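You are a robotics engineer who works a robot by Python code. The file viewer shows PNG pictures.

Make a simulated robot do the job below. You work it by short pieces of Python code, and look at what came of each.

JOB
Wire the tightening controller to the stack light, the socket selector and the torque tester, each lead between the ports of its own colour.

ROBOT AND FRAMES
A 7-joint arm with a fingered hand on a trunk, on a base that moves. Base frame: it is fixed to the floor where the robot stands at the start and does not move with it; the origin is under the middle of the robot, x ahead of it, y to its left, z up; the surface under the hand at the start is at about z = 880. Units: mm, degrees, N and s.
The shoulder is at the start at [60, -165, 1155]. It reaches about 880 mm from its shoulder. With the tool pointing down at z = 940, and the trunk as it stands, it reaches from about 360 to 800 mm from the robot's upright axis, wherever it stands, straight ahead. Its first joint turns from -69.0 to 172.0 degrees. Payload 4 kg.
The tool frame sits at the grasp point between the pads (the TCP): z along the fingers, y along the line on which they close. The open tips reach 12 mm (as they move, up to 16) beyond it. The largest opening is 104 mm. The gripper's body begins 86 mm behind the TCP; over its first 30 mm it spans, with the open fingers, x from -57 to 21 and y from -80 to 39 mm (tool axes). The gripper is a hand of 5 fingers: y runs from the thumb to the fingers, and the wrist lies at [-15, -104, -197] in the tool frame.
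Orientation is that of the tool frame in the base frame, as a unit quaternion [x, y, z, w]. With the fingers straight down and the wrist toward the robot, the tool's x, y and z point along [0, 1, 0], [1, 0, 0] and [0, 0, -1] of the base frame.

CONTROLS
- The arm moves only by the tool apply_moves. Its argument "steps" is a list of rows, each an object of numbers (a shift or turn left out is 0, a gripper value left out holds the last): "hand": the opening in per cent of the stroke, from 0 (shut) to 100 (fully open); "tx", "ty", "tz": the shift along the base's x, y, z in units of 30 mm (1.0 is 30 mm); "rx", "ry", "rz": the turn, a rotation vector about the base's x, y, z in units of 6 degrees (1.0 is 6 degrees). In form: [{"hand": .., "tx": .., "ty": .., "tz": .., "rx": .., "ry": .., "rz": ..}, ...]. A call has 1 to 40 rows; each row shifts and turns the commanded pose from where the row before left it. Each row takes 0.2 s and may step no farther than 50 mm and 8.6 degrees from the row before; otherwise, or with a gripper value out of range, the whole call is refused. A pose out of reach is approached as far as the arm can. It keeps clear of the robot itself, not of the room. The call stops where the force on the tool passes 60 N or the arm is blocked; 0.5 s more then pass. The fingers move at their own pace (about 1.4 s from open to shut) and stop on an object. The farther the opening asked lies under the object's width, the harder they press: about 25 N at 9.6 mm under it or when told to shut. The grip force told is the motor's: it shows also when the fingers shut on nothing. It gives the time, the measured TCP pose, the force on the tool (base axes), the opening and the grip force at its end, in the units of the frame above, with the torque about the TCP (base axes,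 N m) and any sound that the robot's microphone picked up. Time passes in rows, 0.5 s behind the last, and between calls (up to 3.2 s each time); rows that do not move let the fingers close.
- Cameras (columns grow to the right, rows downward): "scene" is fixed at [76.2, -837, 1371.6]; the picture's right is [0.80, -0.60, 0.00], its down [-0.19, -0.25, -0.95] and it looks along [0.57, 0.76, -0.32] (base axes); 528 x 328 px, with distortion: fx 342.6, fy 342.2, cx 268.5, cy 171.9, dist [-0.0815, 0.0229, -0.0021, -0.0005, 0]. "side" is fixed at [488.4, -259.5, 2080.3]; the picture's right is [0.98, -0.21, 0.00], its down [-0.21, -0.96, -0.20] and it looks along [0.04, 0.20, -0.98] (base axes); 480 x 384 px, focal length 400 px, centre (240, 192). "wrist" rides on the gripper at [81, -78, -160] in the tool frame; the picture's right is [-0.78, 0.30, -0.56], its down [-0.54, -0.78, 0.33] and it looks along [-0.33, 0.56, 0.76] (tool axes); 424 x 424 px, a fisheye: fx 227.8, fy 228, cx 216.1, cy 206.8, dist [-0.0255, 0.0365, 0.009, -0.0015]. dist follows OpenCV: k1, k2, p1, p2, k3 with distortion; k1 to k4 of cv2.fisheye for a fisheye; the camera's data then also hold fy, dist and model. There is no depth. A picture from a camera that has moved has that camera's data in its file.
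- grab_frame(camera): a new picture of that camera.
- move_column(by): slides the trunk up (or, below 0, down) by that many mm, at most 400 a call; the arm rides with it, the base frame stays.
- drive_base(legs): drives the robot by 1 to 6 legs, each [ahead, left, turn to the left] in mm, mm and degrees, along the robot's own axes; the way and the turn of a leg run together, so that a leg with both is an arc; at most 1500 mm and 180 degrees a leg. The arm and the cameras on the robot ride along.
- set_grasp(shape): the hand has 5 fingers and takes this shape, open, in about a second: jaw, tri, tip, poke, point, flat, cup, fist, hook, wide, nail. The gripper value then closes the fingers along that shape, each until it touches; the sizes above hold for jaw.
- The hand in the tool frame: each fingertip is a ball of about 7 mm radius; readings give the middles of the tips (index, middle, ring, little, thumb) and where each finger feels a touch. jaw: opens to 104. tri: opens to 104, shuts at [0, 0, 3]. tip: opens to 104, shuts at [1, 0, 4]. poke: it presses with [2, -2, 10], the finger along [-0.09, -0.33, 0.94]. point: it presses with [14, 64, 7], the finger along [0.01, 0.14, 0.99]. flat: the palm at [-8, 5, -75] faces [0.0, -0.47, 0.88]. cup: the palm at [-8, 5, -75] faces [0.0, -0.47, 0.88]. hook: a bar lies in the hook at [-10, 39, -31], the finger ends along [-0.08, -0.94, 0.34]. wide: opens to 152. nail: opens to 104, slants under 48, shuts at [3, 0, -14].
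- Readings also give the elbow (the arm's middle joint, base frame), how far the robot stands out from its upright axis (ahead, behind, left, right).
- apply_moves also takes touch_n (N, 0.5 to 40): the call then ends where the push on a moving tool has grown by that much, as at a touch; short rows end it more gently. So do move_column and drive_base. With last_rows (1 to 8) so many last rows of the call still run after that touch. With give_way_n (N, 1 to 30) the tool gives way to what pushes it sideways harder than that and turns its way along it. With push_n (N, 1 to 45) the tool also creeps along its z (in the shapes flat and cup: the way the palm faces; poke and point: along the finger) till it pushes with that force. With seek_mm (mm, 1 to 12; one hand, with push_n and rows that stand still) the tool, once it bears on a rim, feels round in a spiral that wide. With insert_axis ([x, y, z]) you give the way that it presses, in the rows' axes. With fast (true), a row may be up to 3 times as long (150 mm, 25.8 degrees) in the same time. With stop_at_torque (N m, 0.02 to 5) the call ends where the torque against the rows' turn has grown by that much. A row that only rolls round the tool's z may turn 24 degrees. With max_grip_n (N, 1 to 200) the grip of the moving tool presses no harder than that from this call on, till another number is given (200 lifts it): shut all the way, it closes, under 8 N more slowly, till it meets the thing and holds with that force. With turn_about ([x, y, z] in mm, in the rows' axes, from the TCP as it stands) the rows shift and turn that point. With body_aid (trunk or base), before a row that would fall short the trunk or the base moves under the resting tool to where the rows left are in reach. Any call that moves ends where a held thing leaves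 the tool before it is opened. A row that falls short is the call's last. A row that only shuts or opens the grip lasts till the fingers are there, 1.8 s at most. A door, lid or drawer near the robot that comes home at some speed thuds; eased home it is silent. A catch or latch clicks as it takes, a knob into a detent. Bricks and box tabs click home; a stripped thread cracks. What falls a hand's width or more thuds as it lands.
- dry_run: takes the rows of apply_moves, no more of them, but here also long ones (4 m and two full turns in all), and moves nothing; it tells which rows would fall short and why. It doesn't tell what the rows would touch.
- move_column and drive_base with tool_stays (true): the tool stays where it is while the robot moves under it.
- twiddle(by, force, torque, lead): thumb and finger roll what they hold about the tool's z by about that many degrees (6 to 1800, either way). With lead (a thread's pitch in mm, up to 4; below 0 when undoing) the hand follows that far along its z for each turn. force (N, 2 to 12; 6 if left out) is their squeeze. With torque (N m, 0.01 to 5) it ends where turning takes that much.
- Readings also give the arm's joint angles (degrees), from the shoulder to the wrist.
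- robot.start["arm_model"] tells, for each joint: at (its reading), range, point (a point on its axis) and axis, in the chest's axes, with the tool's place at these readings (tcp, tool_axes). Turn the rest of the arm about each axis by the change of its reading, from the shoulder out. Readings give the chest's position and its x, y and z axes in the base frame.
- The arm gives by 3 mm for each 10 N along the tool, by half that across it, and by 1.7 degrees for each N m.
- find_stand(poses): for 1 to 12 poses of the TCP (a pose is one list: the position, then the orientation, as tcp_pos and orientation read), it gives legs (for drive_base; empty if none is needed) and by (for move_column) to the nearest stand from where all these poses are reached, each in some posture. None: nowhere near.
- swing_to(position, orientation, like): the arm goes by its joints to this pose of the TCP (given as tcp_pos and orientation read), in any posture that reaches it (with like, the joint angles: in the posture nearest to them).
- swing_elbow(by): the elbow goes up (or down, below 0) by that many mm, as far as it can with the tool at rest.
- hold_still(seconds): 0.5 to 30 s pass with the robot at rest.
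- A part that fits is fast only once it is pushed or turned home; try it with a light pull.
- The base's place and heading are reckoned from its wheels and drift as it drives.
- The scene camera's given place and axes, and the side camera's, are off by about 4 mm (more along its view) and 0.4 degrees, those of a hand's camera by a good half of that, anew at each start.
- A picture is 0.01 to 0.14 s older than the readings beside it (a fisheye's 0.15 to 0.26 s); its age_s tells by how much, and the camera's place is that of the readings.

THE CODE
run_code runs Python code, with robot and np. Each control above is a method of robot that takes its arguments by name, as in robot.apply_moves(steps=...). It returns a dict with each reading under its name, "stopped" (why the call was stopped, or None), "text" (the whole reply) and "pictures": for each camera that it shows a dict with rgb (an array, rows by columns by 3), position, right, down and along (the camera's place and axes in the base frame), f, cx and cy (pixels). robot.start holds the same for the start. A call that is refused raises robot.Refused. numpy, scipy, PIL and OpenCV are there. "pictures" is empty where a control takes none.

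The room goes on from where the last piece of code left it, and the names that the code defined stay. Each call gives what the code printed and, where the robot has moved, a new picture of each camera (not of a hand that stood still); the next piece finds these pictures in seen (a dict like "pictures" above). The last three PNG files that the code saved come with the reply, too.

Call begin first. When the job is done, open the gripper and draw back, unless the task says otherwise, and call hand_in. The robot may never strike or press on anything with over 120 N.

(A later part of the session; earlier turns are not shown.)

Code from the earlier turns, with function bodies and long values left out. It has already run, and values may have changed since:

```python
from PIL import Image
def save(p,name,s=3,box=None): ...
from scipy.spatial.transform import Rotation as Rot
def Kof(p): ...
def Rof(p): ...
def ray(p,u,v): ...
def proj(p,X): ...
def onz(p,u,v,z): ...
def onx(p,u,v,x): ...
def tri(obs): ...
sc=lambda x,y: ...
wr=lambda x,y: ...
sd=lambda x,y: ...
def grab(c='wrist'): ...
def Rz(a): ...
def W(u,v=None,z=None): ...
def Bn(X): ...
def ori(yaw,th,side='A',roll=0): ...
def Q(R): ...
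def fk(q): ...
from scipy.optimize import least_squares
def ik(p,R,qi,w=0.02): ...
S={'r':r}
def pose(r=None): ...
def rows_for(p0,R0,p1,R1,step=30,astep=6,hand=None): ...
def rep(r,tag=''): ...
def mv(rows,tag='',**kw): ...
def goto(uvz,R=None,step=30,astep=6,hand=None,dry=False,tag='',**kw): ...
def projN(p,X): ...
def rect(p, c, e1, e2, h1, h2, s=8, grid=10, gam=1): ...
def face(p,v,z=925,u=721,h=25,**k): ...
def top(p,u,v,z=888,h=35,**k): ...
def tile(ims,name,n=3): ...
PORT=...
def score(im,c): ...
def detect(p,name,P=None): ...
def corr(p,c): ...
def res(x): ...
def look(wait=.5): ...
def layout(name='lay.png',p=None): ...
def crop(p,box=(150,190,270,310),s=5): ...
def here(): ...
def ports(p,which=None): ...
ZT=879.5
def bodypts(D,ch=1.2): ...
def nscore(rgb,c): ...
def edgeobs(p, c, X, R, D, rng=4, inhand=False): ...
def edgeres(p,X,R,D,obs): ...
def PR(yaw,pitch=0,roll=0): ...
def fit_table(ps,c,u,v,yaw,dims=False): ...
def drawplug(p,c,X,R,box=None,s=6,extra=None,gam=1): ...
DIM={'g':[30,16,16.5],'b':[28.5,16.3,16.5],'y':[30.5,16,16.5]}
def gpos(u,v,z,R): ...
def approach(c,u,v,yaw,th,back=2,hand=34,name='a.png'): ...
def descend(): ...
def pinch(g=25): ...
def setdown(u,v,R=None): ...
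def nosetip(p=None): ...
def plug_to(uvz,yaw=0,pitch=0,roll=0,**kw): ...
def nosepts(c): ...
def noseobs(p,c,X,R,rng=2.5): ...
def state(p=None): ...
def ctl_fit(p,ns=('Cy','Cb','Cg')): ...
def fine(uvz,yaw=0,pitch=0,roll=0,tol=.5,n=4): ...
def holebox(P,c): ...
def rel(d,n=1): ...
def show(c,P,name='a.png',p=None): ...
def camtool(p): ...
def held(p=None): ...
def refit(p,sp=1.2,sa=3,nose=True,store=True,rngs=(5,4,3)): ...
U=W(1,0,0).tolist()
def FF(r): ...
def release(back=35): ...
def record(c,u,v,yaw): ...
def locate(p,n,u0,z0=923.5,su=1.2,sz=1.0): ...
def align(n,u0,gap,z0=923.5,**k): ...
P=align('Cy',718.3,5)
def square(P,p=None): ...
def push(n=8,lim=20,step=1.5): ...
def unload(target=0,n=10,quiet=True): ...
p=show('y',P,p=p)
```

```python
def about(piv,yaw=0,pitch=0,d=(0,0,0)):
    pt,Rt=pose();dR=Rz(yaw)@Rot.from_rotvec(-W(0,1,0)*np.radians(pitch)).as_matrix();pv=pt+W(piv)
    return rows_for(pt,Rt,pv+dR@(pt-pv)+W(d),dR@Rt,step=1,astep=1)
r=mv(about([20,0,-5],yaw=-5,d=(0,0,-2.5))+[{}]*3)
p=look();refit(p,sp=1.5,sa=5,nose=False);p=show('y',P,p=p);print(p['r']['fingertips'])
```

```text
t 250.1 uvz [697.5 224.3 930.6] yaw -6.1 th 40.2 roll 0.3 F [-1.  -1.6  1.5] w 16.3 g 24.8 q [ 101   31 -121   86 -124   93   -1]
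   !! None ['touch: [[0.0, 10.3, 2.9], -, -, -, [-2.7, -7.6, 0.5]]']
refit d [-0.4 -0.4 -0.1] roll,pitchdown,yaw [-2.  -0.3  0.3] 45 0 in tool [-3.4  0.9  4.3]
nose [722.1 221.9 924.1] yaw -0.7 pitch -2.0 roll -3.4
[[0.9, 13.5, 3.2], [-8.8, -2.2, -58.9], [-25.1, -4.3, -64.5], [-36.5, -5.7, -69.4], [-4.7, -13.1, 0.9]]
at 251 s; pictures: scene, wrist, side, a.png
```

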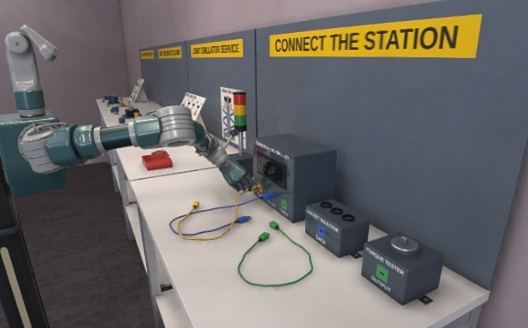

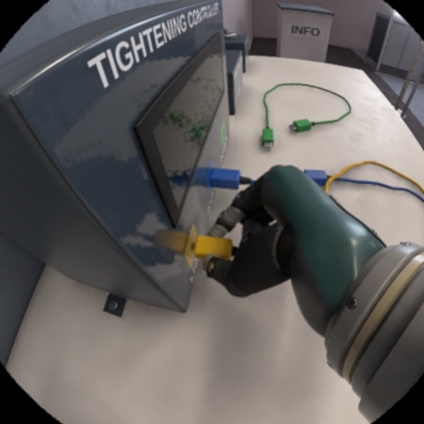

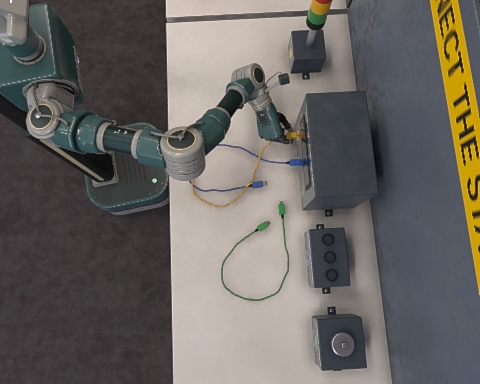

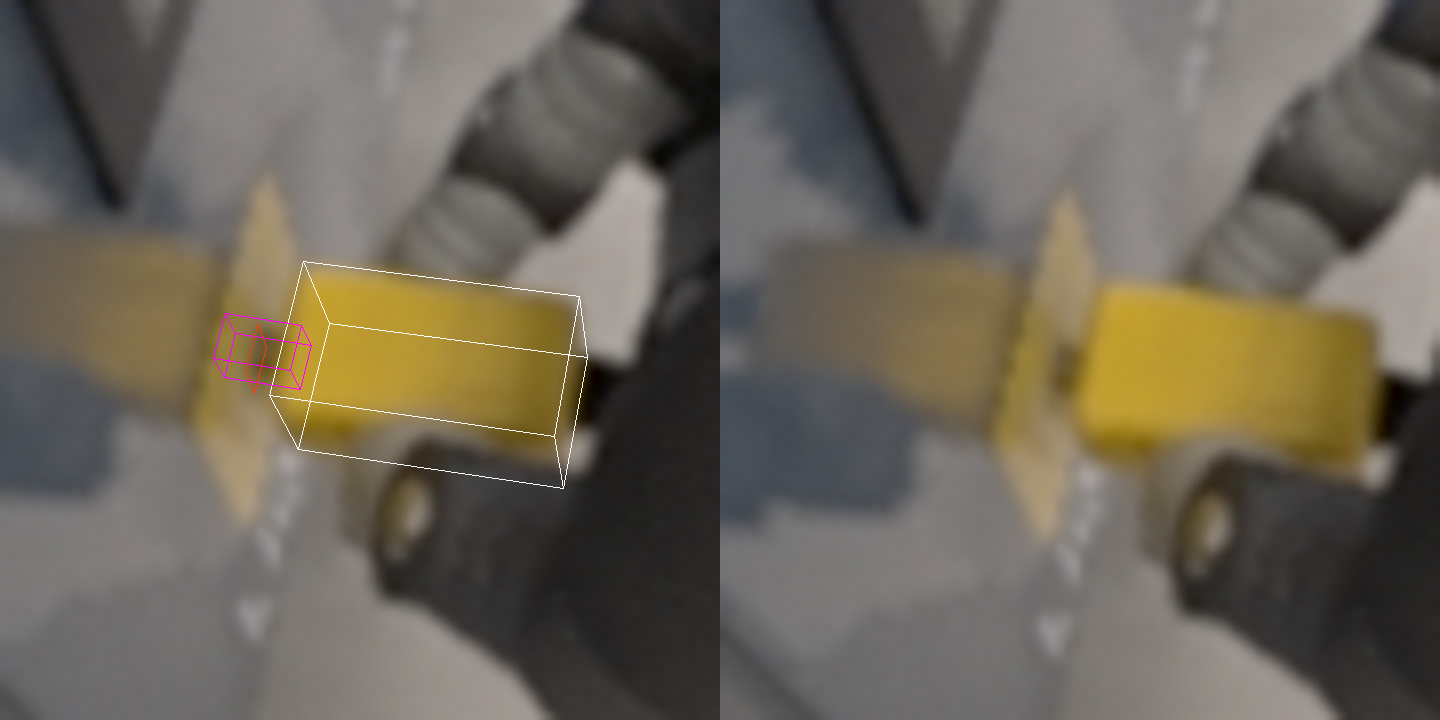

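```python
ims=[]
for i in range(9):
    r=mv(about([20,0,-5],yaw=-.4,d=(1.7,0,-.1))+[{}]*2)
    if i%3==2 or 'heard' in r['text']:
        p=look(0);refit(p,sp=1.5,sa=5,nose=False);state(p);ims.append(drawplug(p,'y',*held(p),s=6,gam=.7))
    if FF(r)[0]<-22 or 'heard' in r['text'] or r['stopped']: break
tile(ims,'a.png')
```

```text
t 251.5 uvz [697.9 224.5 930.5] yaw -6.6 th 40.6 roll 0.1 F [-3.5 -1.4  2.5] w 16.3 g 25.0 q [ 101   30 -121   86 -124   94    0]
   !! None ['touch: [[-0.2, 9.6, 3.5], -, -, -, [-2.5, -8.1, 1.1]]']
 t 252.4 uvz [698.1 224.6 930.2] yaw -6.7 th 40.4 roll 0.2 F [-6.4 -2.1  2.3] w 16.3 g 24.7 q [ 101   30 -121   86 -124   93   -1]
   !! None ['touch: [[0.4, 10.1, 3.1], -, -, -, [-4.1, -8.3, 0.8]]']
 t 253.3 uvz [698.6 224.4 929.9] yaw -7.6 th 40.1 roll -0.0 F [-8.8 -2.5  2.7] w 16.3 g 25.0 q [ 101   30 -121   84 -123   94   -1]
   !! None ['touch: [[0.4, 10.2, 3.2], -, -, -, [-5.0, -8.7, 0.9]]']
refit d [-1.3 -0.4 -0.3] roll,pitchdown,yaw [-2.1 -0.9  2.7] 44 0 in tool [-4.5  1.4  3.6]
nose [723.  221.9 923.7] yaw 0.6 pitch -1.4 roll -5.5
 t 254.2 uvz [700.5 223.7 929.8] yaw -7.7 th 39.9 roll 0.0 F [-12.   -3.6   4.1] w 16.2 g 25.1 q [ 101   29 -121   84 -123   94   -1]
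   !! None ['touch: [[1.0, 10.3, 2.7], -, -, -, [-4.8, -7.7, 0.5]]']
 t 255.2 uvz [702.9 224.4 929.7] yaw -8.1 th 40.2 roll -0.0 F [-11.8  -2.1   3.8] w 16.6 g 25.1 q [ 100   29 -121   83 -123   94   -1]
   !! None ['touch: [[-0.2, 10.0, 3.2], -, -, -, [-4.1, -7.5, 1.0]]', 'heard: snap']
refit d [-0.7 -0.1 -0. ] roll,pitchdown,yaw [ 0.5 -2.5  1.9] 40 0 in tool [-5.   1.7  3.2]
nose [723.8 223.6 925. ] yaw 2.1 pitch 1.1 roll -5.0
at 255 s; pictures: scene, wrist, side, a.png
```

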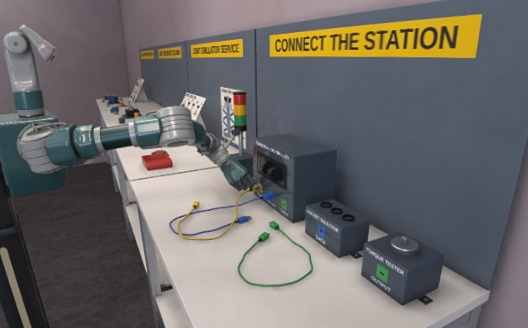

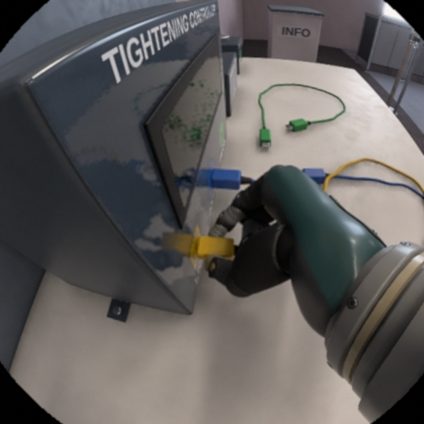

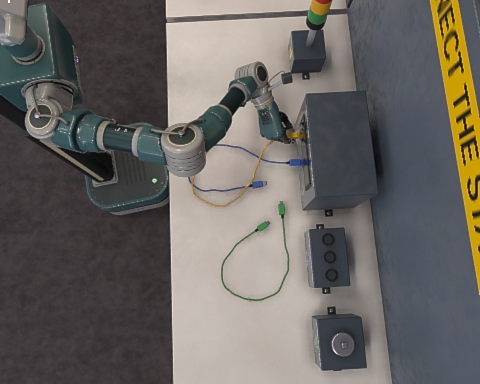

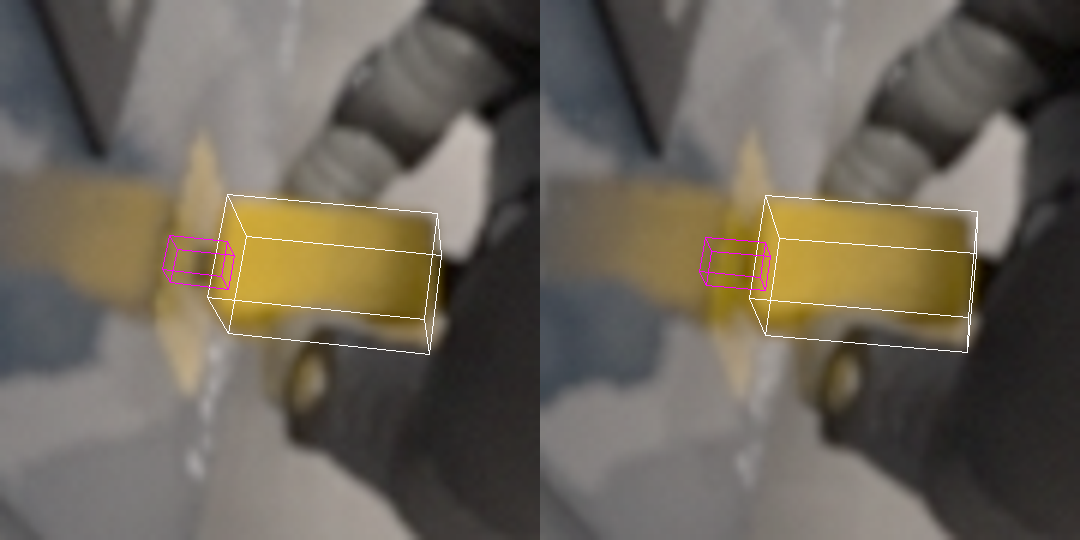

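```python
mv(rel([2,-.3,.5],2)+[{}]*2)
unload(0);unload(3,4);unload(0)
release(45)
goto([650,190,985],ori(0,45))
p=look()
def inserted(p,c,n,u0,z0=924):
    x0=np.array([u0-15,PORT[n][1],z0]);f=lambda x:(W(x[:3]),PR(x[3]))
    x=np.r_[x0,0]
    for rng in (5,4,3):
        ob=[o for o in edgeobs(p,c,*f(x),DIM[c],rng=rng)]
        x=least_squares(lambda y:np.r_[edgeres(p,*f(y),DIM[c],ob)/.4,(y[2]-z0)/.3,y[3]/3],x,loss='cauchy').x
    print(n,'body centre',x,len(ob));return drawplug(p,c,*f(x),gam=.7)
tile([crop(p,(110,190,230,310),7),top(p,705,180,z=932,h=70,s=6)],'a.png')
```

```text
t 256.1 uvz [702.8 223.2 930.7] yaw -7.9 th 40.2 roll 0.0 F [-14.   -1.5   4.7] w 17.0 g 24.7 q [ 100   29 -121   83 -123   94   -1]
   !! None ['touch: [[0.4, 9.6, 3.0], -, -, -, [-3.6, -7.1, 1.0]]']
F [ 0.9  0.3 -0.7] at [701.  224.7 930.2]
F [ 2.4 -0.3  0.3] at [700.6 225.  930. ]
F [0.2 0.2 0.1] at [701.  224.9 930.2]
 t 270.3 uvz [701.  224.8 930.2] yaw -7.8 th 40.4 roll 0.1 F [-0.4 -0.1 -0.1] w 31.5 g 0.0 q [ 101   30 -121   84 -123   94    0]
 t 271.7 uvz [674.3 223.9 966. ] yaw -7.8 th 40.4 roll 0.1 F [-0.4  0.2 -0.3] w 30.9 g 0.1 q [ 105   32 -120   92 -121   99    1]
 t 272.7 uvz [650.7 192.3 985.5] yaw -0.4 th 45.2 roll 0.0 F [ 0.6 -0.7 -0.6] w 30.9 g 0.0 q [ 110   43 -123  107 -130   96    1]
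at 273 s; pictures: scene, wrist, side, a.png
```

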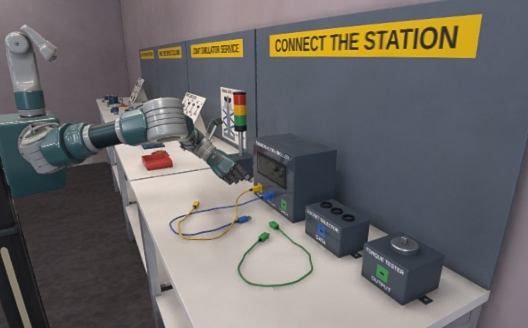

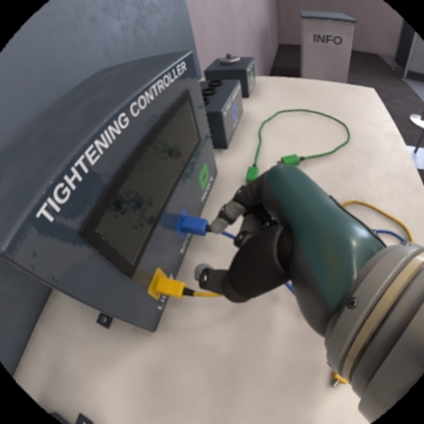

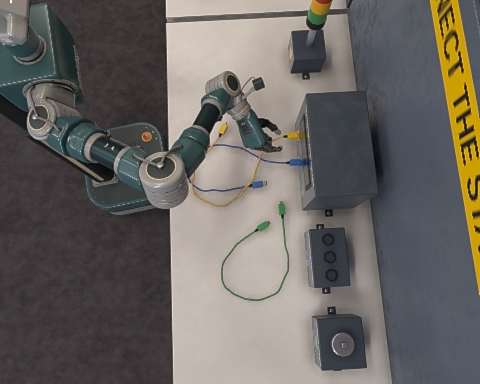

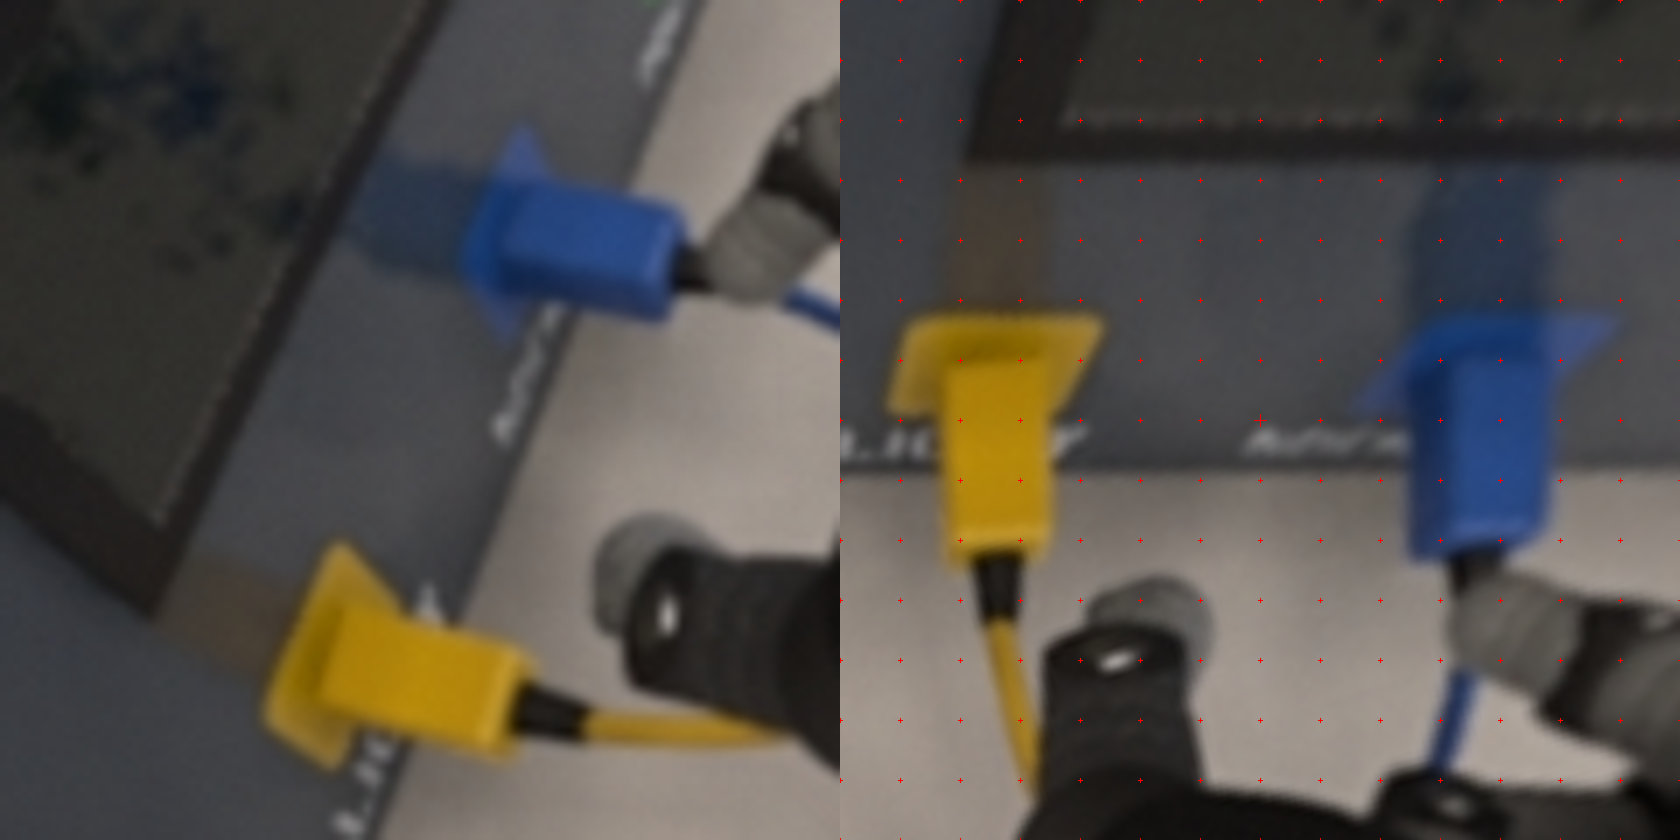

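```python
q=np.array(S['r']['joint angles'])
def chk(bu,bv,dz,lst,hd=0):
    chp=W(bu,bv,1155+dz);Rh=Rz(hd);print('stand',bu,bv,dz,hd)
    for nm,P_,yw,th in lst:
        qq,e=ik(Rh.T@(W(P_)-chp),Rh.T@ori(yw,th),q);print('  ',nm,qq,round(e,1),Bn(Rh@fk(qq)[2][3]+chp))
L=[('pick',(493,273,892),60,38),('above',(493,273,940),60,38),('light',(702,497,929),-6,40)]
for bu,bv,dz in ((0,360,0),(0,360,100),(-80,360,0),(-80,450,0),(-50,520,0),(0,520,0),(0,600,0),(-60,600,0)): chk(bu,bv,dz,L)
```

```text
stand 0 360 0 0
   pick [  23.    66.1  -43.1  137.1 -163.2   69.6  -61.4] 0.1 [ 202.7  -81.5 1023.5]
   above [  48.    72.6  -61.3  140.2 -154.    71.2  -55.5] 0.1 [ 226.7  -91.6 1084.4]
   light [  87.8  -15.5 -111.6   32.5 -121.1   98.1  -12.3] 0.1 [ 382.9  367.5 1136.3]
stand 0 360 100 0
   pick [ -10.6   -2.5   13.1  125.3 -164.    64.7 -142.7] 15.1 [ 38.8 211.  917.6]
   above [  -4.4   39.8  -11.   131.3 -164.    68.2  -93.9] 11.6 [116.9  -4.  991.5]
   light [  72.6  -23.  -100.3   12.5 -140.9   88.3  -15.7] 3.5 [ 344.9  403.8 1161.1]
stand -80 360 0 0
   pick [  46.    64.2  -61.4  122.4 -156.3   62.   -62. ] 0.0 [ 173.2  -66.3 1049.2]
   above [  60.7   67.1  -70.1  125.  -148.5   64.3  -60.9] 0.0 [ 183.4  -72.2 1089.2]
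   light [  83.   -22.2 -107.     7.1 -128.8   81.6  -26.6] 31.9 [ 279.7  401.4 1112.4]
stand -80 450 0 0
   pick [  27.8   76.2  -43.3  120.1 -149.1   48.1  -70.1] 0.1 [ 111.1  -15.1 1079.2]
   above [  32.    78.2  -40.   122.7 -140.8   52.6  -74.2] 0.0 [ 111.   -18.5 1094.9]
   light [  84.5  -13.  -109.7   14.3 -125.6   85.3  -27. ] 0.4 [ 307.8  444.2 1118.2]
stand -50 520 0 0
   pick [  44.9   92.2  -68.8  120.6 -150.    31.8  -62.8] 0.1 [  95.7   33.9 1157.3]
   above [  51.7   95.1  -67.4  123.2 -137.    35.5  -72.6] 0.0 [  82.4   32.  1169.3]
   light [  93.6    9.  -116.6   55.6 -120.4   91.3  -10.2] 0.0 [ 372.   387.8 1168.7]
stand 0 520 0 0
   pick [  71.7   99.2  -98.5  128.9 -156.2   32.3  -59.4] 0.1 [ 103.2   28.7 1164.1]
   above [  69.9  102.4  -87.6  131.7 -141.1   35.5  -70.3] 0.0 [  86.8   28.6 1175.1]
   light [  98.6   12.7 -121.    71.9 -116.1   94.6    0.2] 0.0 [ 420.3  364.6 1196.5]
stand 0 600 0 0
   pick [  76.8  106.2 -102.5  119.5 -135.1   19.9  -84.2] 0.0 [  61.2  108.9 1169.1]
   above [  63.7  109.4  -84.1  122.1 -122.1   21.8  -91.4] 0.0 [  52.3  112.2 1199.4]
   light [  99.7   25.  -121.    81.1 -121.5   93.    -1. ] 0.0 [ 411.2  372.1 1199.5]
stand -60 600 0 0
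   pick [  54.8   96.9  -79.5  110.1 -131.1   19.2  -83.5] 0.0 [  61.6  110.6 1171.3]
   above [  45.   100.7  -64.   112.5 -118.2   22.5  -92.4] 0.0 [  50.6  111.4 1194.4]
   light [  94.6   20.  -116.5   62.9 -124.1   88.2  -11.7] 0.0 [ 359.2  402.3 1173.8]
at 273 s; pictures: none, as the robot has not moved
```

```python
goto([620,200,1010],ori(0,40))
d=W(-40,180,0)
r=rep(robot.drive_base(legs=[[float(d[0]),float(d[1]),0]]));print(r['robot x, y, heading'])
LV=[]
for P_,R_ in (([620,470,975],ori(20,60)),([665,497,975],ori(0,40)),([600,420,980],ori(35,40))):
    goto(P_,R_);p=look();LV.append(p);ports(p,['Light'])
ob=[(p,*proj(p,W(detect(p,'Light')[1]))) for p in LV];X,e=tri(ob);print(Bn(X),e)
tile([Image.fromarray(p['rgb']) for p in LV],'a.png');layout()
```

```text
t 274.1 uvz [ 620.5  198.2 1009.5] yaw 0.1 th 39.9 roll 0.1 F [-0.1 -0.6  0.4] w 30.9 g 0.1 q [ 115   44 -121  111 -122  100   -3]
 t 276.1 uvz [ 578.4  378.  1009.7] yaw 0.1 th 39.9 roll 0.1 F [ 1.3  0.7 -0.2] w 30.9 g 0.0 q [ 115   44 -121  111 -122  100   -3]
[43.9, 538.5, -0.0]
 t 277.5 uvz [620.8 469.8 976.1] yaw 19.9 th 60.1 roll 0.0 F [ 0.1 -0.8  0.4] w 30.9 g 0.0 q [ 105   38 -126  112 -153   88   11]
   Light delta patch [-1.1 -1.4] hole [-1.1 -1.7] 1061
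 t 279.6 uvz [665.8 496.6 974. ] yaw -0.2 th 39.7 roll 0.1 F [0.  0.  0.6] w 30.9 g 0.0 q [ 103   21 -116   81 -121   96   -6]
   Light delta patch [-3.8 -9.6] hole [ -3.9 -10.4] 1147
 t 281.8 uvz [599.9 421.6 981.6] yaw 34.9 th 40.1 roll 0.1 F [-0.5  0.1 -0.2] w 30.9 g 0.1 q [ 113   53 -124  116 -140   72  -25]
   Light delta patch [-0.1 -3.2] hole [ 0.  -3.7] 1061
[715.7 496.5 925.5] [0.7 0.8 0.3]
at 282 s; pictures: scene, wrist, side, a.png, lay.png
```

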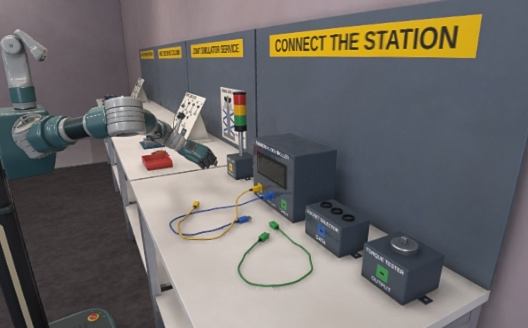

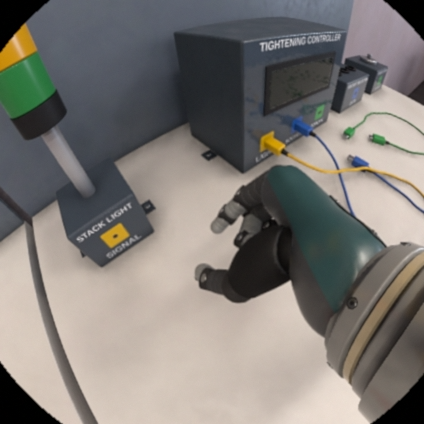

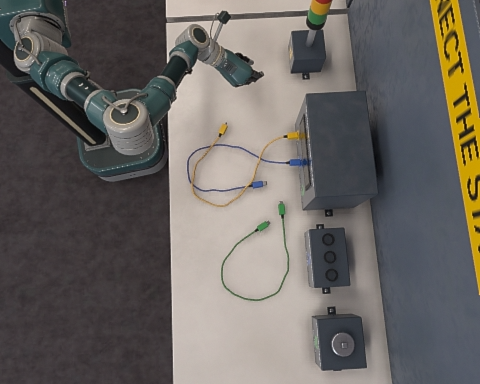

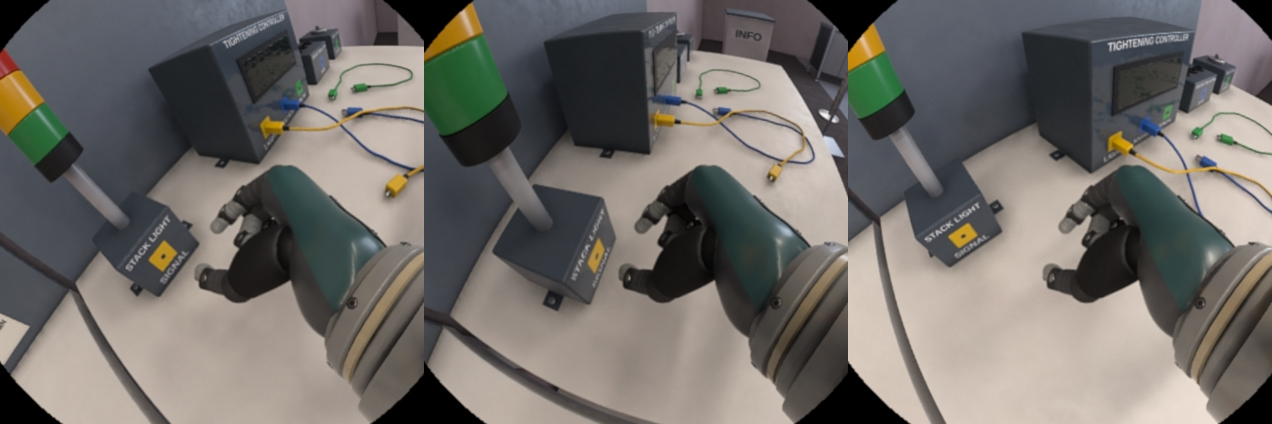

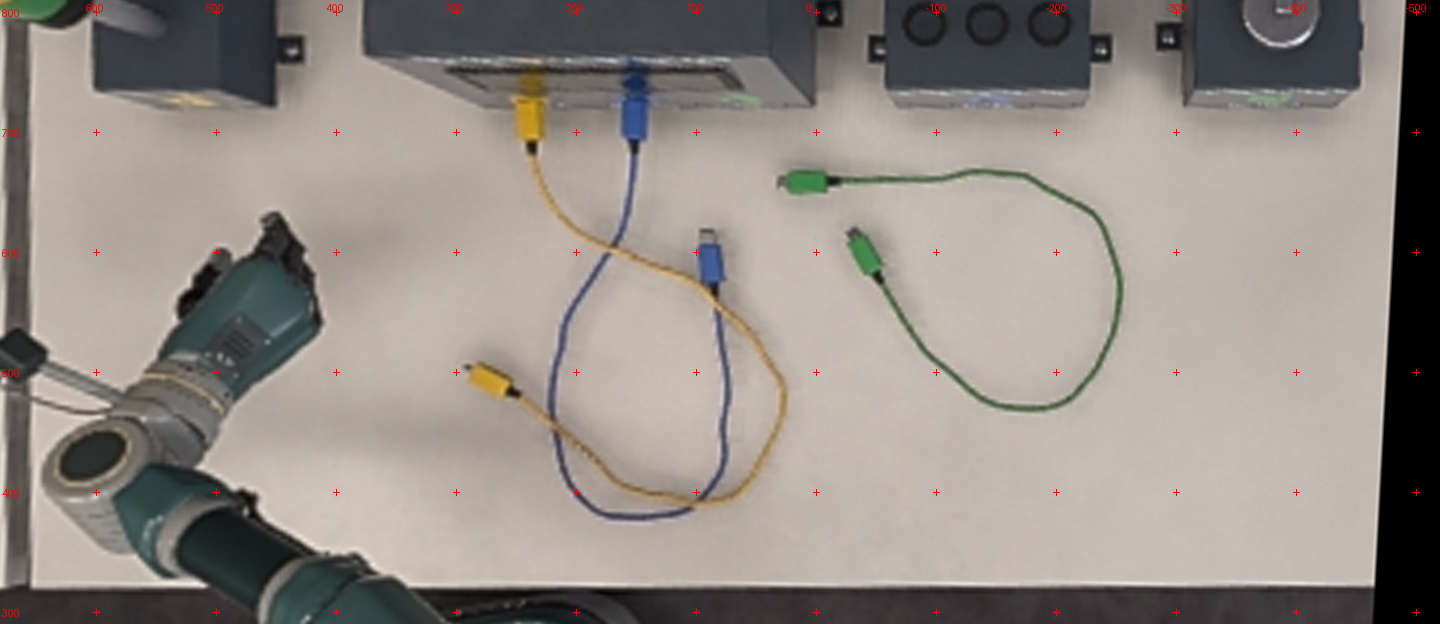

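```python
PORT['Light']=np.array([715.7,496.5,925.])
goto([490,265,985],ori(58,38),dry=True)
goto([490,265,985],ori(58,38))
p=look();x,n,e=fit_table([p],'y',491,270,60);print(x,n,e)
tile([drawplug(p,'y',W(x[0],x[1],ZT+8.25),PR(x[2])),rect(LV[0],[740,497,949],[0,-1,0],[1,0,0],60,60,s=4.5)],'b.png')
goto(gpos(x[0],x[1],890,ori(x[2],38)),ori(x[2],38),dry=True)
```

```text
every row is in reach
fingertips at the last pose, as now bent (base frame): [[545.0, 169.0, 981.0], [500.0, 158.0, 1016.0], [486.0, 146.0, 1012.0], [476.0, 136.0, 1010.0], [510.0, 198.0, 981.0]]
 t 284.7 uvz [490.7 264.  984.7] yaw 58.0 th 38.6 roll -0.0 F [ 0.8 -0.1 -0.8] w 30.9 g 0.1 q [ 118  102 -118  126 -123   48  -91]
Traceback (most recent call last):
  File "code48", line 5, in <module>
    p=look();x,n,e=fit_table([p],'y',491,270,60);print(x,n,e)
                   ~~~~~~~~~^^^^^^^^^^^^^^^^^^^^
  File "code20", line 48, in fit_table
    s=least_squares(rs,x,loss='cauchy');x=s.x
  File "code20", line 47, in rs
    X,R,D=f(y);return np.r_[np.concatenate([edgeres(p,X,R,D,o) for p,o in zip(ps,ob) if o])/.4,(y[3:]-DIM[c])/(3 if dims else .01)]
                            ~~~~~~~~~~~~~~^^^^^^^^^^^^^^^^^^^^^^^^^^^^^^^^^^^^^^^^^^^^^^^^^
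ValueError: need at least one array to concatenate
at 285 s; pictures: scene, wrist, side
```

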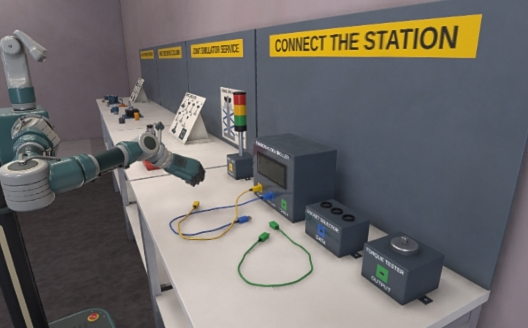

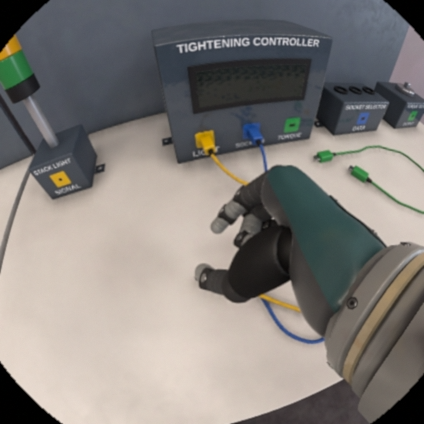

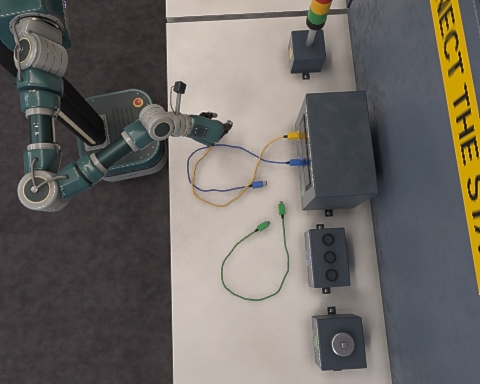

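```python
x,n,e=fit_table([LV[0]],'y',489,269,60);print(x,n,e)
tile([drawplug(LV[0],'y',W(x[0],x[1],ZT+8.25),PR(x[2])),rect(LV[0],[740,497,949],[0,-1,0],[1,0,0],60,60,s=4.5)],'b.png')
goto(gpos(x[0],x[1],890,ori(x[2],38)),ori(x[2],38),dry=True)
x=approach('y',*x[:3],38,back=0)
```

```text
Traceback (most recent call last):
  File "code49", line 2, in <module>
    x,n,e=fit_table([LV[0]],'y',489,269,60);print(x,n,e)
          ~~~~~~~~~^^^^^^^^^^^^^^^^^^^^^^^^
  File "code20", line 48, in fit_table
    s=least_squares(rs,x,loss='cauchy');x=s.x
  File "code20", line 47, in rs
    X,R,D=f(y);return np.r_[np.concatenate([edgeres(p,X,R,D,o) for p,o in zip(ps,ob) if o])/.4,(y[3:]-DIM[c])/(3 if dims else .01)]
                            ~~~~~~~~~~~~~~^^^^^^^^^^^^^^^^^^^^^^^^^^^^^^^^^^^^^^^^^^^^^^^^^
ValueError: need at least one array to concatenate
at 285 s; pictures: none, as the robot has not moved
```

```python
tile([top(LV[0],489,269,z=888,h=40,s=6),rect(LV[0],[740,497,949],[0,-1,0],[1,0,0],60,60,s=4.5)],'b.png')
goto(gpos(489,269,890,ori(60,38)),ori(60,38),dry=True)
x=approach('y',489,269,60,38,back=0)
```

```text
every row is in reach
fingertips at the last pose, as now bent (base frame): [[544.0, 173.0, 889.0], [499.0, 161.0, 925.0], [485.0, 149.0, 921.0], [476.0, 139.0, 919.0], [507.0, 201.0, 889.0]]
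 t 286.1 uvz [486.4 268.3 927.6] yaw 60.3 th 37.8 roll 0.0 F [-0.4 -0.7  0.3] w 33.1 g 0.0 q [ 112  101 -124  124 -132   38  -86]
plug [490.8 265.9  61.8] [35] 0.023549749247223417
 t 287.6 uvz [490.5 263.8 900.6] yaw 61.6 th 37.8 roll -0.1 F [0.4 0.4 0. ] w 33.1 g 0.1 q [ 110  100 -128  121 -136   33  -84]
plug [489.9 265.9  61.9] [50] 0.036592992480564135
at 288 s; pictures: scene, wrist, side, b.png, a.png
```

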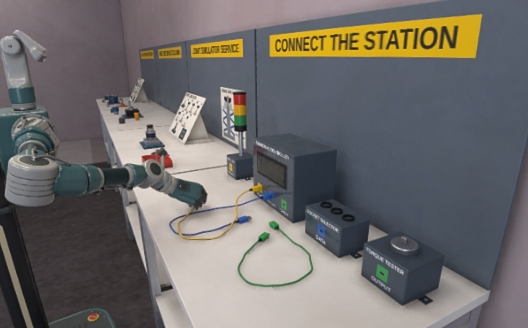

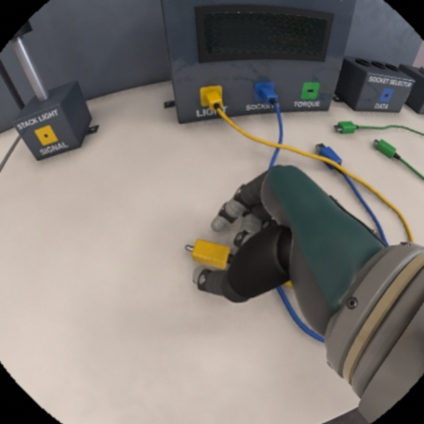

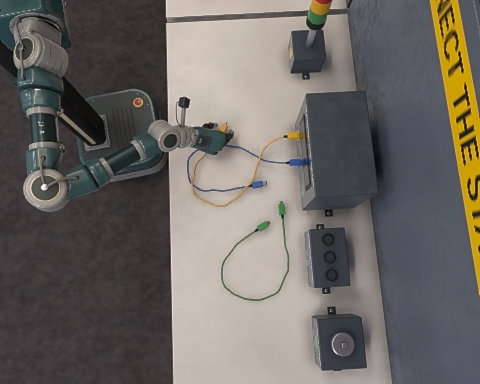

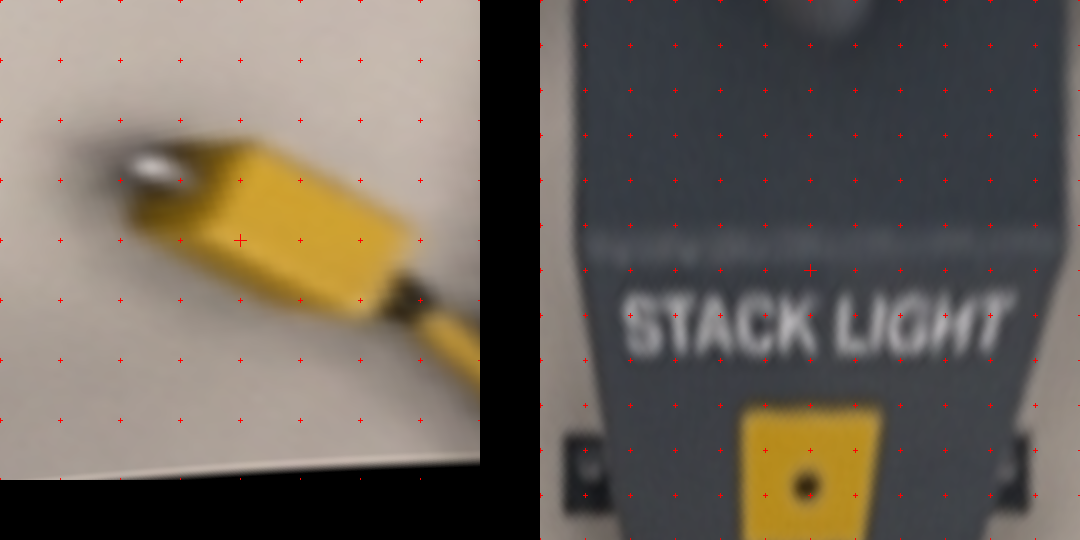

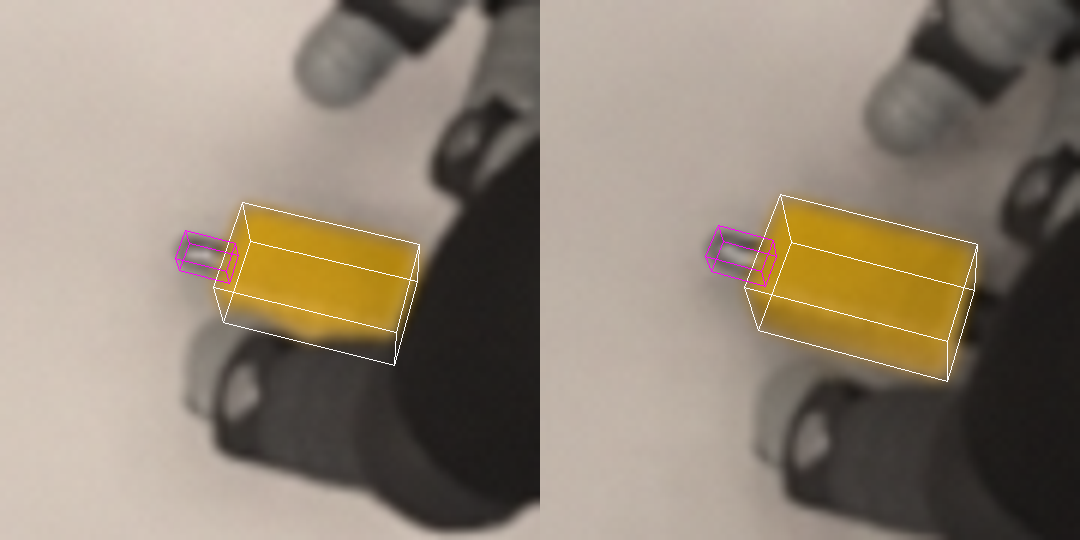

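```python
r=descend()
r=pinch()
i0=record('y',*x[:3])
goto(here()+[0,5,40],step=10)
goto([510,340,1060],ori(40,38),step=20)
goto([520,480,1130],ori(20,38),step=20)
goto([520,600,1080],ori(15,38),step=20)
layout()
p=look();tile([i0,drawplug(p,'y',*held(p))],'a.png')
```

```text
t 288.6 uvz [489.6 263.3 900.7] yaw 61.7 th 38.3 roll 0.3 F [-0.3  1.3  0.9] w 33.1 g 0.1 q [ 110  100 -128  121 -136   32  -84]
 t 290.5 uvz [487.8 264.8 892.5] yaw 62.1 th 38.2 roll -0.1 F [0.6 0.1 1.4] w 33.2 g 0.0 q [ 110  100 -129  121 -138   30  -83]
   !! stopped in row 7: the force on the tool changed by as much as was asked; the commanded pose now lies on the row's line, as far along as the tool got ['touch: [-, -, -, -, [-4.8, -27.6, 11.7]]', "stopped in row 7: the force on the tool changed by as much as was asked; the commanded pose now lies on the row's line, as far along as the tool got"]
 t 290.8 uvz [487.9 264.3 892.9] yaw 62.0 th 38.2 roll -0.2 F [-0.  -0.6 -0.2] w 33.2 g 0.0 q [ 110  100 -129  121 -137   30  -83]
 t 292.8 uvz [489.6 264.3 892.5] yaw 62.0 th 38.2 roll -0.2 F [-0.  -0.1 -0.1] w 14.1 g 25.2 q [ 110  100 -129  121 -137   30  -83]
   !! None ['touch: [[0.9, 9.1, 3.0], -, -, -, [-1.0, -8.8, 2.4]]']
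held [489.3 265.7  66.3] [47] 0.07 in tool [-0.5 -0.1  5.7]
 t 294.7 uvz [489.1 269.4 933.4] yaw 62.0 th 38.2 roll -0.0 F [ 0.4 -0.1  0.7] w 14.1 g 25.3 q [ 109  101 -121  123 -128   37  -90]
   !! None ['touch: [[1.1, 9.6, 3.2], -, -, -, [0.6, -8.4, 2.1]]']
 t 296.7 uvz [ 509.4  341.7 1059. ] yaw 40.0 th 38.1 roll 0.4 F [0.1 0.7 0.5] w 14.1 g 25.0 q [ 117   81 -107  132 -129   78  -53]
   !! None ['touch: [[1.4, 8.7, 2.8], -, -, -, [1.3, -9.3, 1.7]]']
 t 298.8 uvz [ 521.   476.  1131.1] yaw 20.0 th 37.8 roll -0.1 F [ 0.3 -0.1 -0.4] w 14.1 g 24.9 q [ 124   41 -106  120 -112  105  -18]
   !! None ['touch: [[1.8, 8.8, 3.2], -, -, -, [1.4, -9.3, 2.4]]']
 t 300.8 uvz [ 522.   601.1 1078.7] yaw 15.2 th 37.7 roll -0.1 F [ 0.6  0.4 -0.1] w 14.2 g 25.4 q [ 124   14 -114  106 -102  100    0]
   !! None ['touch: [[0.8, 9.0, 3.3], -, -, -, [2.0, -8.9, 2.2]]']
at 301 s; pictures: scene, wrist, side, lay.png, a.png
```

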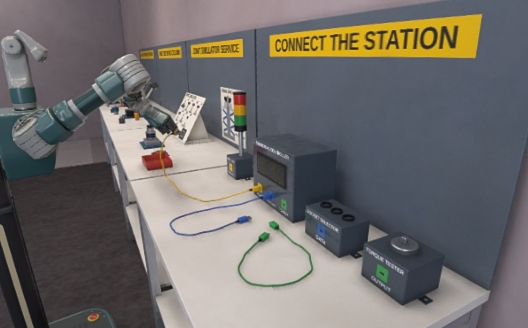

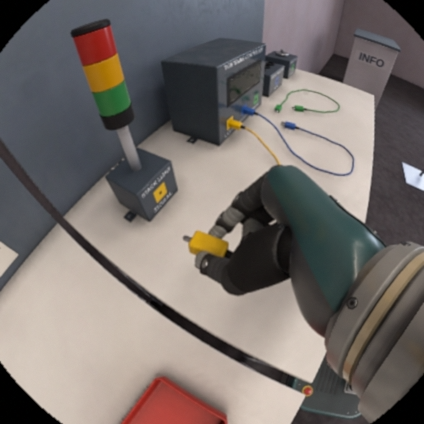

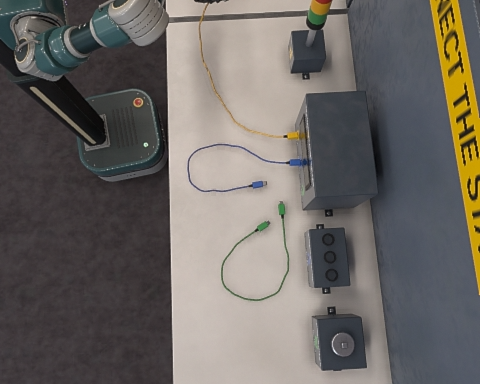

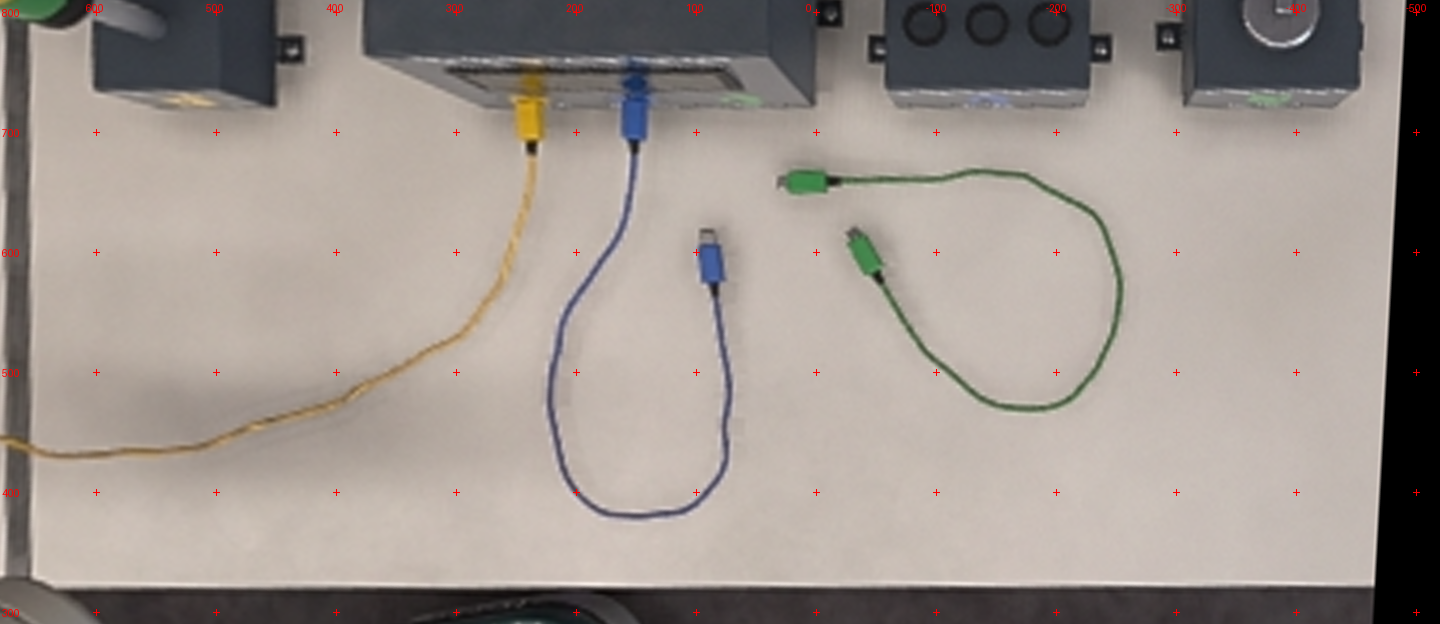

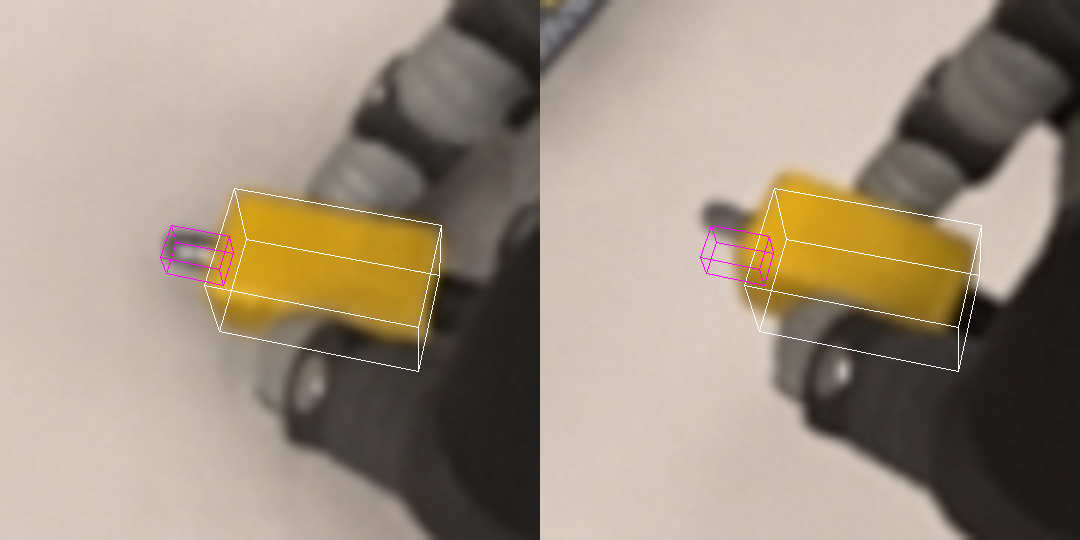

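```python
goto([580,540,990],ori(8,38),step=20)
goto([625,500,925],ori(3,38),step=15)
p=look();refit(p,sp=1.5,sa=8,rngs=(8,6,4,3));state(p);i1=drawplug(p,'y',*held(p))
goto([625,500,903],step=8)
goto([625,500,885],step=2,touch_n=2.5)
mv([{'hand':24},{'hand':34},{}])
mv(rel([0,0,10],2))
p=look();x,n,e=fit_table([p],'y',628,500,0);print(x,n,e)
tile([i1,drawplug(p,'y',W(x[0],x[1],ZT+8.25),PR(x[2]))],'a.png');layout()
```

```text
t 303.4 uvz [579.5 540.2 992.5] yaw 7.9 th 37.9 roll -0.3 F [ 0.4 -0.5 -0.6] w 13.4 g 25.0 q [ 114   18 -123  100 -111   95    3]
   !! None ['touch: [[1.5, 9.5, 3.2], -, -, -, [0.5, -8.1, 1.8]]']
 t 305.4 uvz [623.1 502.  924.3] yaw 3.2 th 38.1 roll 0.2 F [-0.2 -0.3  0.6] w 13.4 g 25.1 q [ 106   19 -128   91 -116   89    4]
   !! None ['touch: [[1.1, 9.8, 3.8], -, -, -, [0.7, -7.8, 1.1]]']
refit d [ 0.6 -0.8  0.4] roll,pitchdown,yaw [ 2.4 -0.8 -4. ] 48 19 in tool [0.3 0.7 5.7]
nose [651.5 501.3 919.8] yaw 3.6 pitch 0.5 roll 2.6
 t 307.2 uvz [625.2 498.7 902.7] yaw 3.3 th 38.2 roll 0.1 F [ 0.8  1.5 -0.5] w 13.3 g 25.2 q [ 103   19 -127   89 -119   89    4]
   !! None ['touch: [[1.4, 10.2, 4.3], -, -, -, [1.7, -7.8, 1.7]]']
 t 309.3 uvz [625.2 498.4 891.9] yaw 3.2 th 38.1 roll 0.2 F [ 0.1 -0.3  0.2] w 13.3 g 24.9 q [ 102   19 -127   89 -119   89    5]
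   !! stopped in row 8: the force on the tool changed by as much as was asked; the commanded pose now lies on the row's line, as far along as the tool got ['touch: [[0.8, 10.1, 3.8], -, -, -, [0.8, -8.5, 1.9]]', "stopped in row 8: the force on the tool changed by as much as was asked; the commanded pose now lies on the row's line, as far along as the tool got"]
 t 311.2 uvz [625.3 498.4 892. ] yaw 3.2 th 38.1 roll 0.2 F [ 0.1 -0.2  0.6] w 35.2 g 0.1 q [ 102   19 -127   89 -119   89    5]
   !! None ['touch: [-, -, -, -, [-5.6, -27.1, 11.4]]']
 t 312.0 uvz [626.4 500.1 901.9] yaw 3.4 th 38.2 roll 0.3 F [-0.7  0.3  0.1] w 35.0 g 0.0 q [ 102   19 -127   89 -119   89    4]
[629.5 498.8   3.   30.5  16.   16.5] [66] 0.06961340118866133
at 312 s; pictures: scene, wrist, side, a.png, lay.png
```

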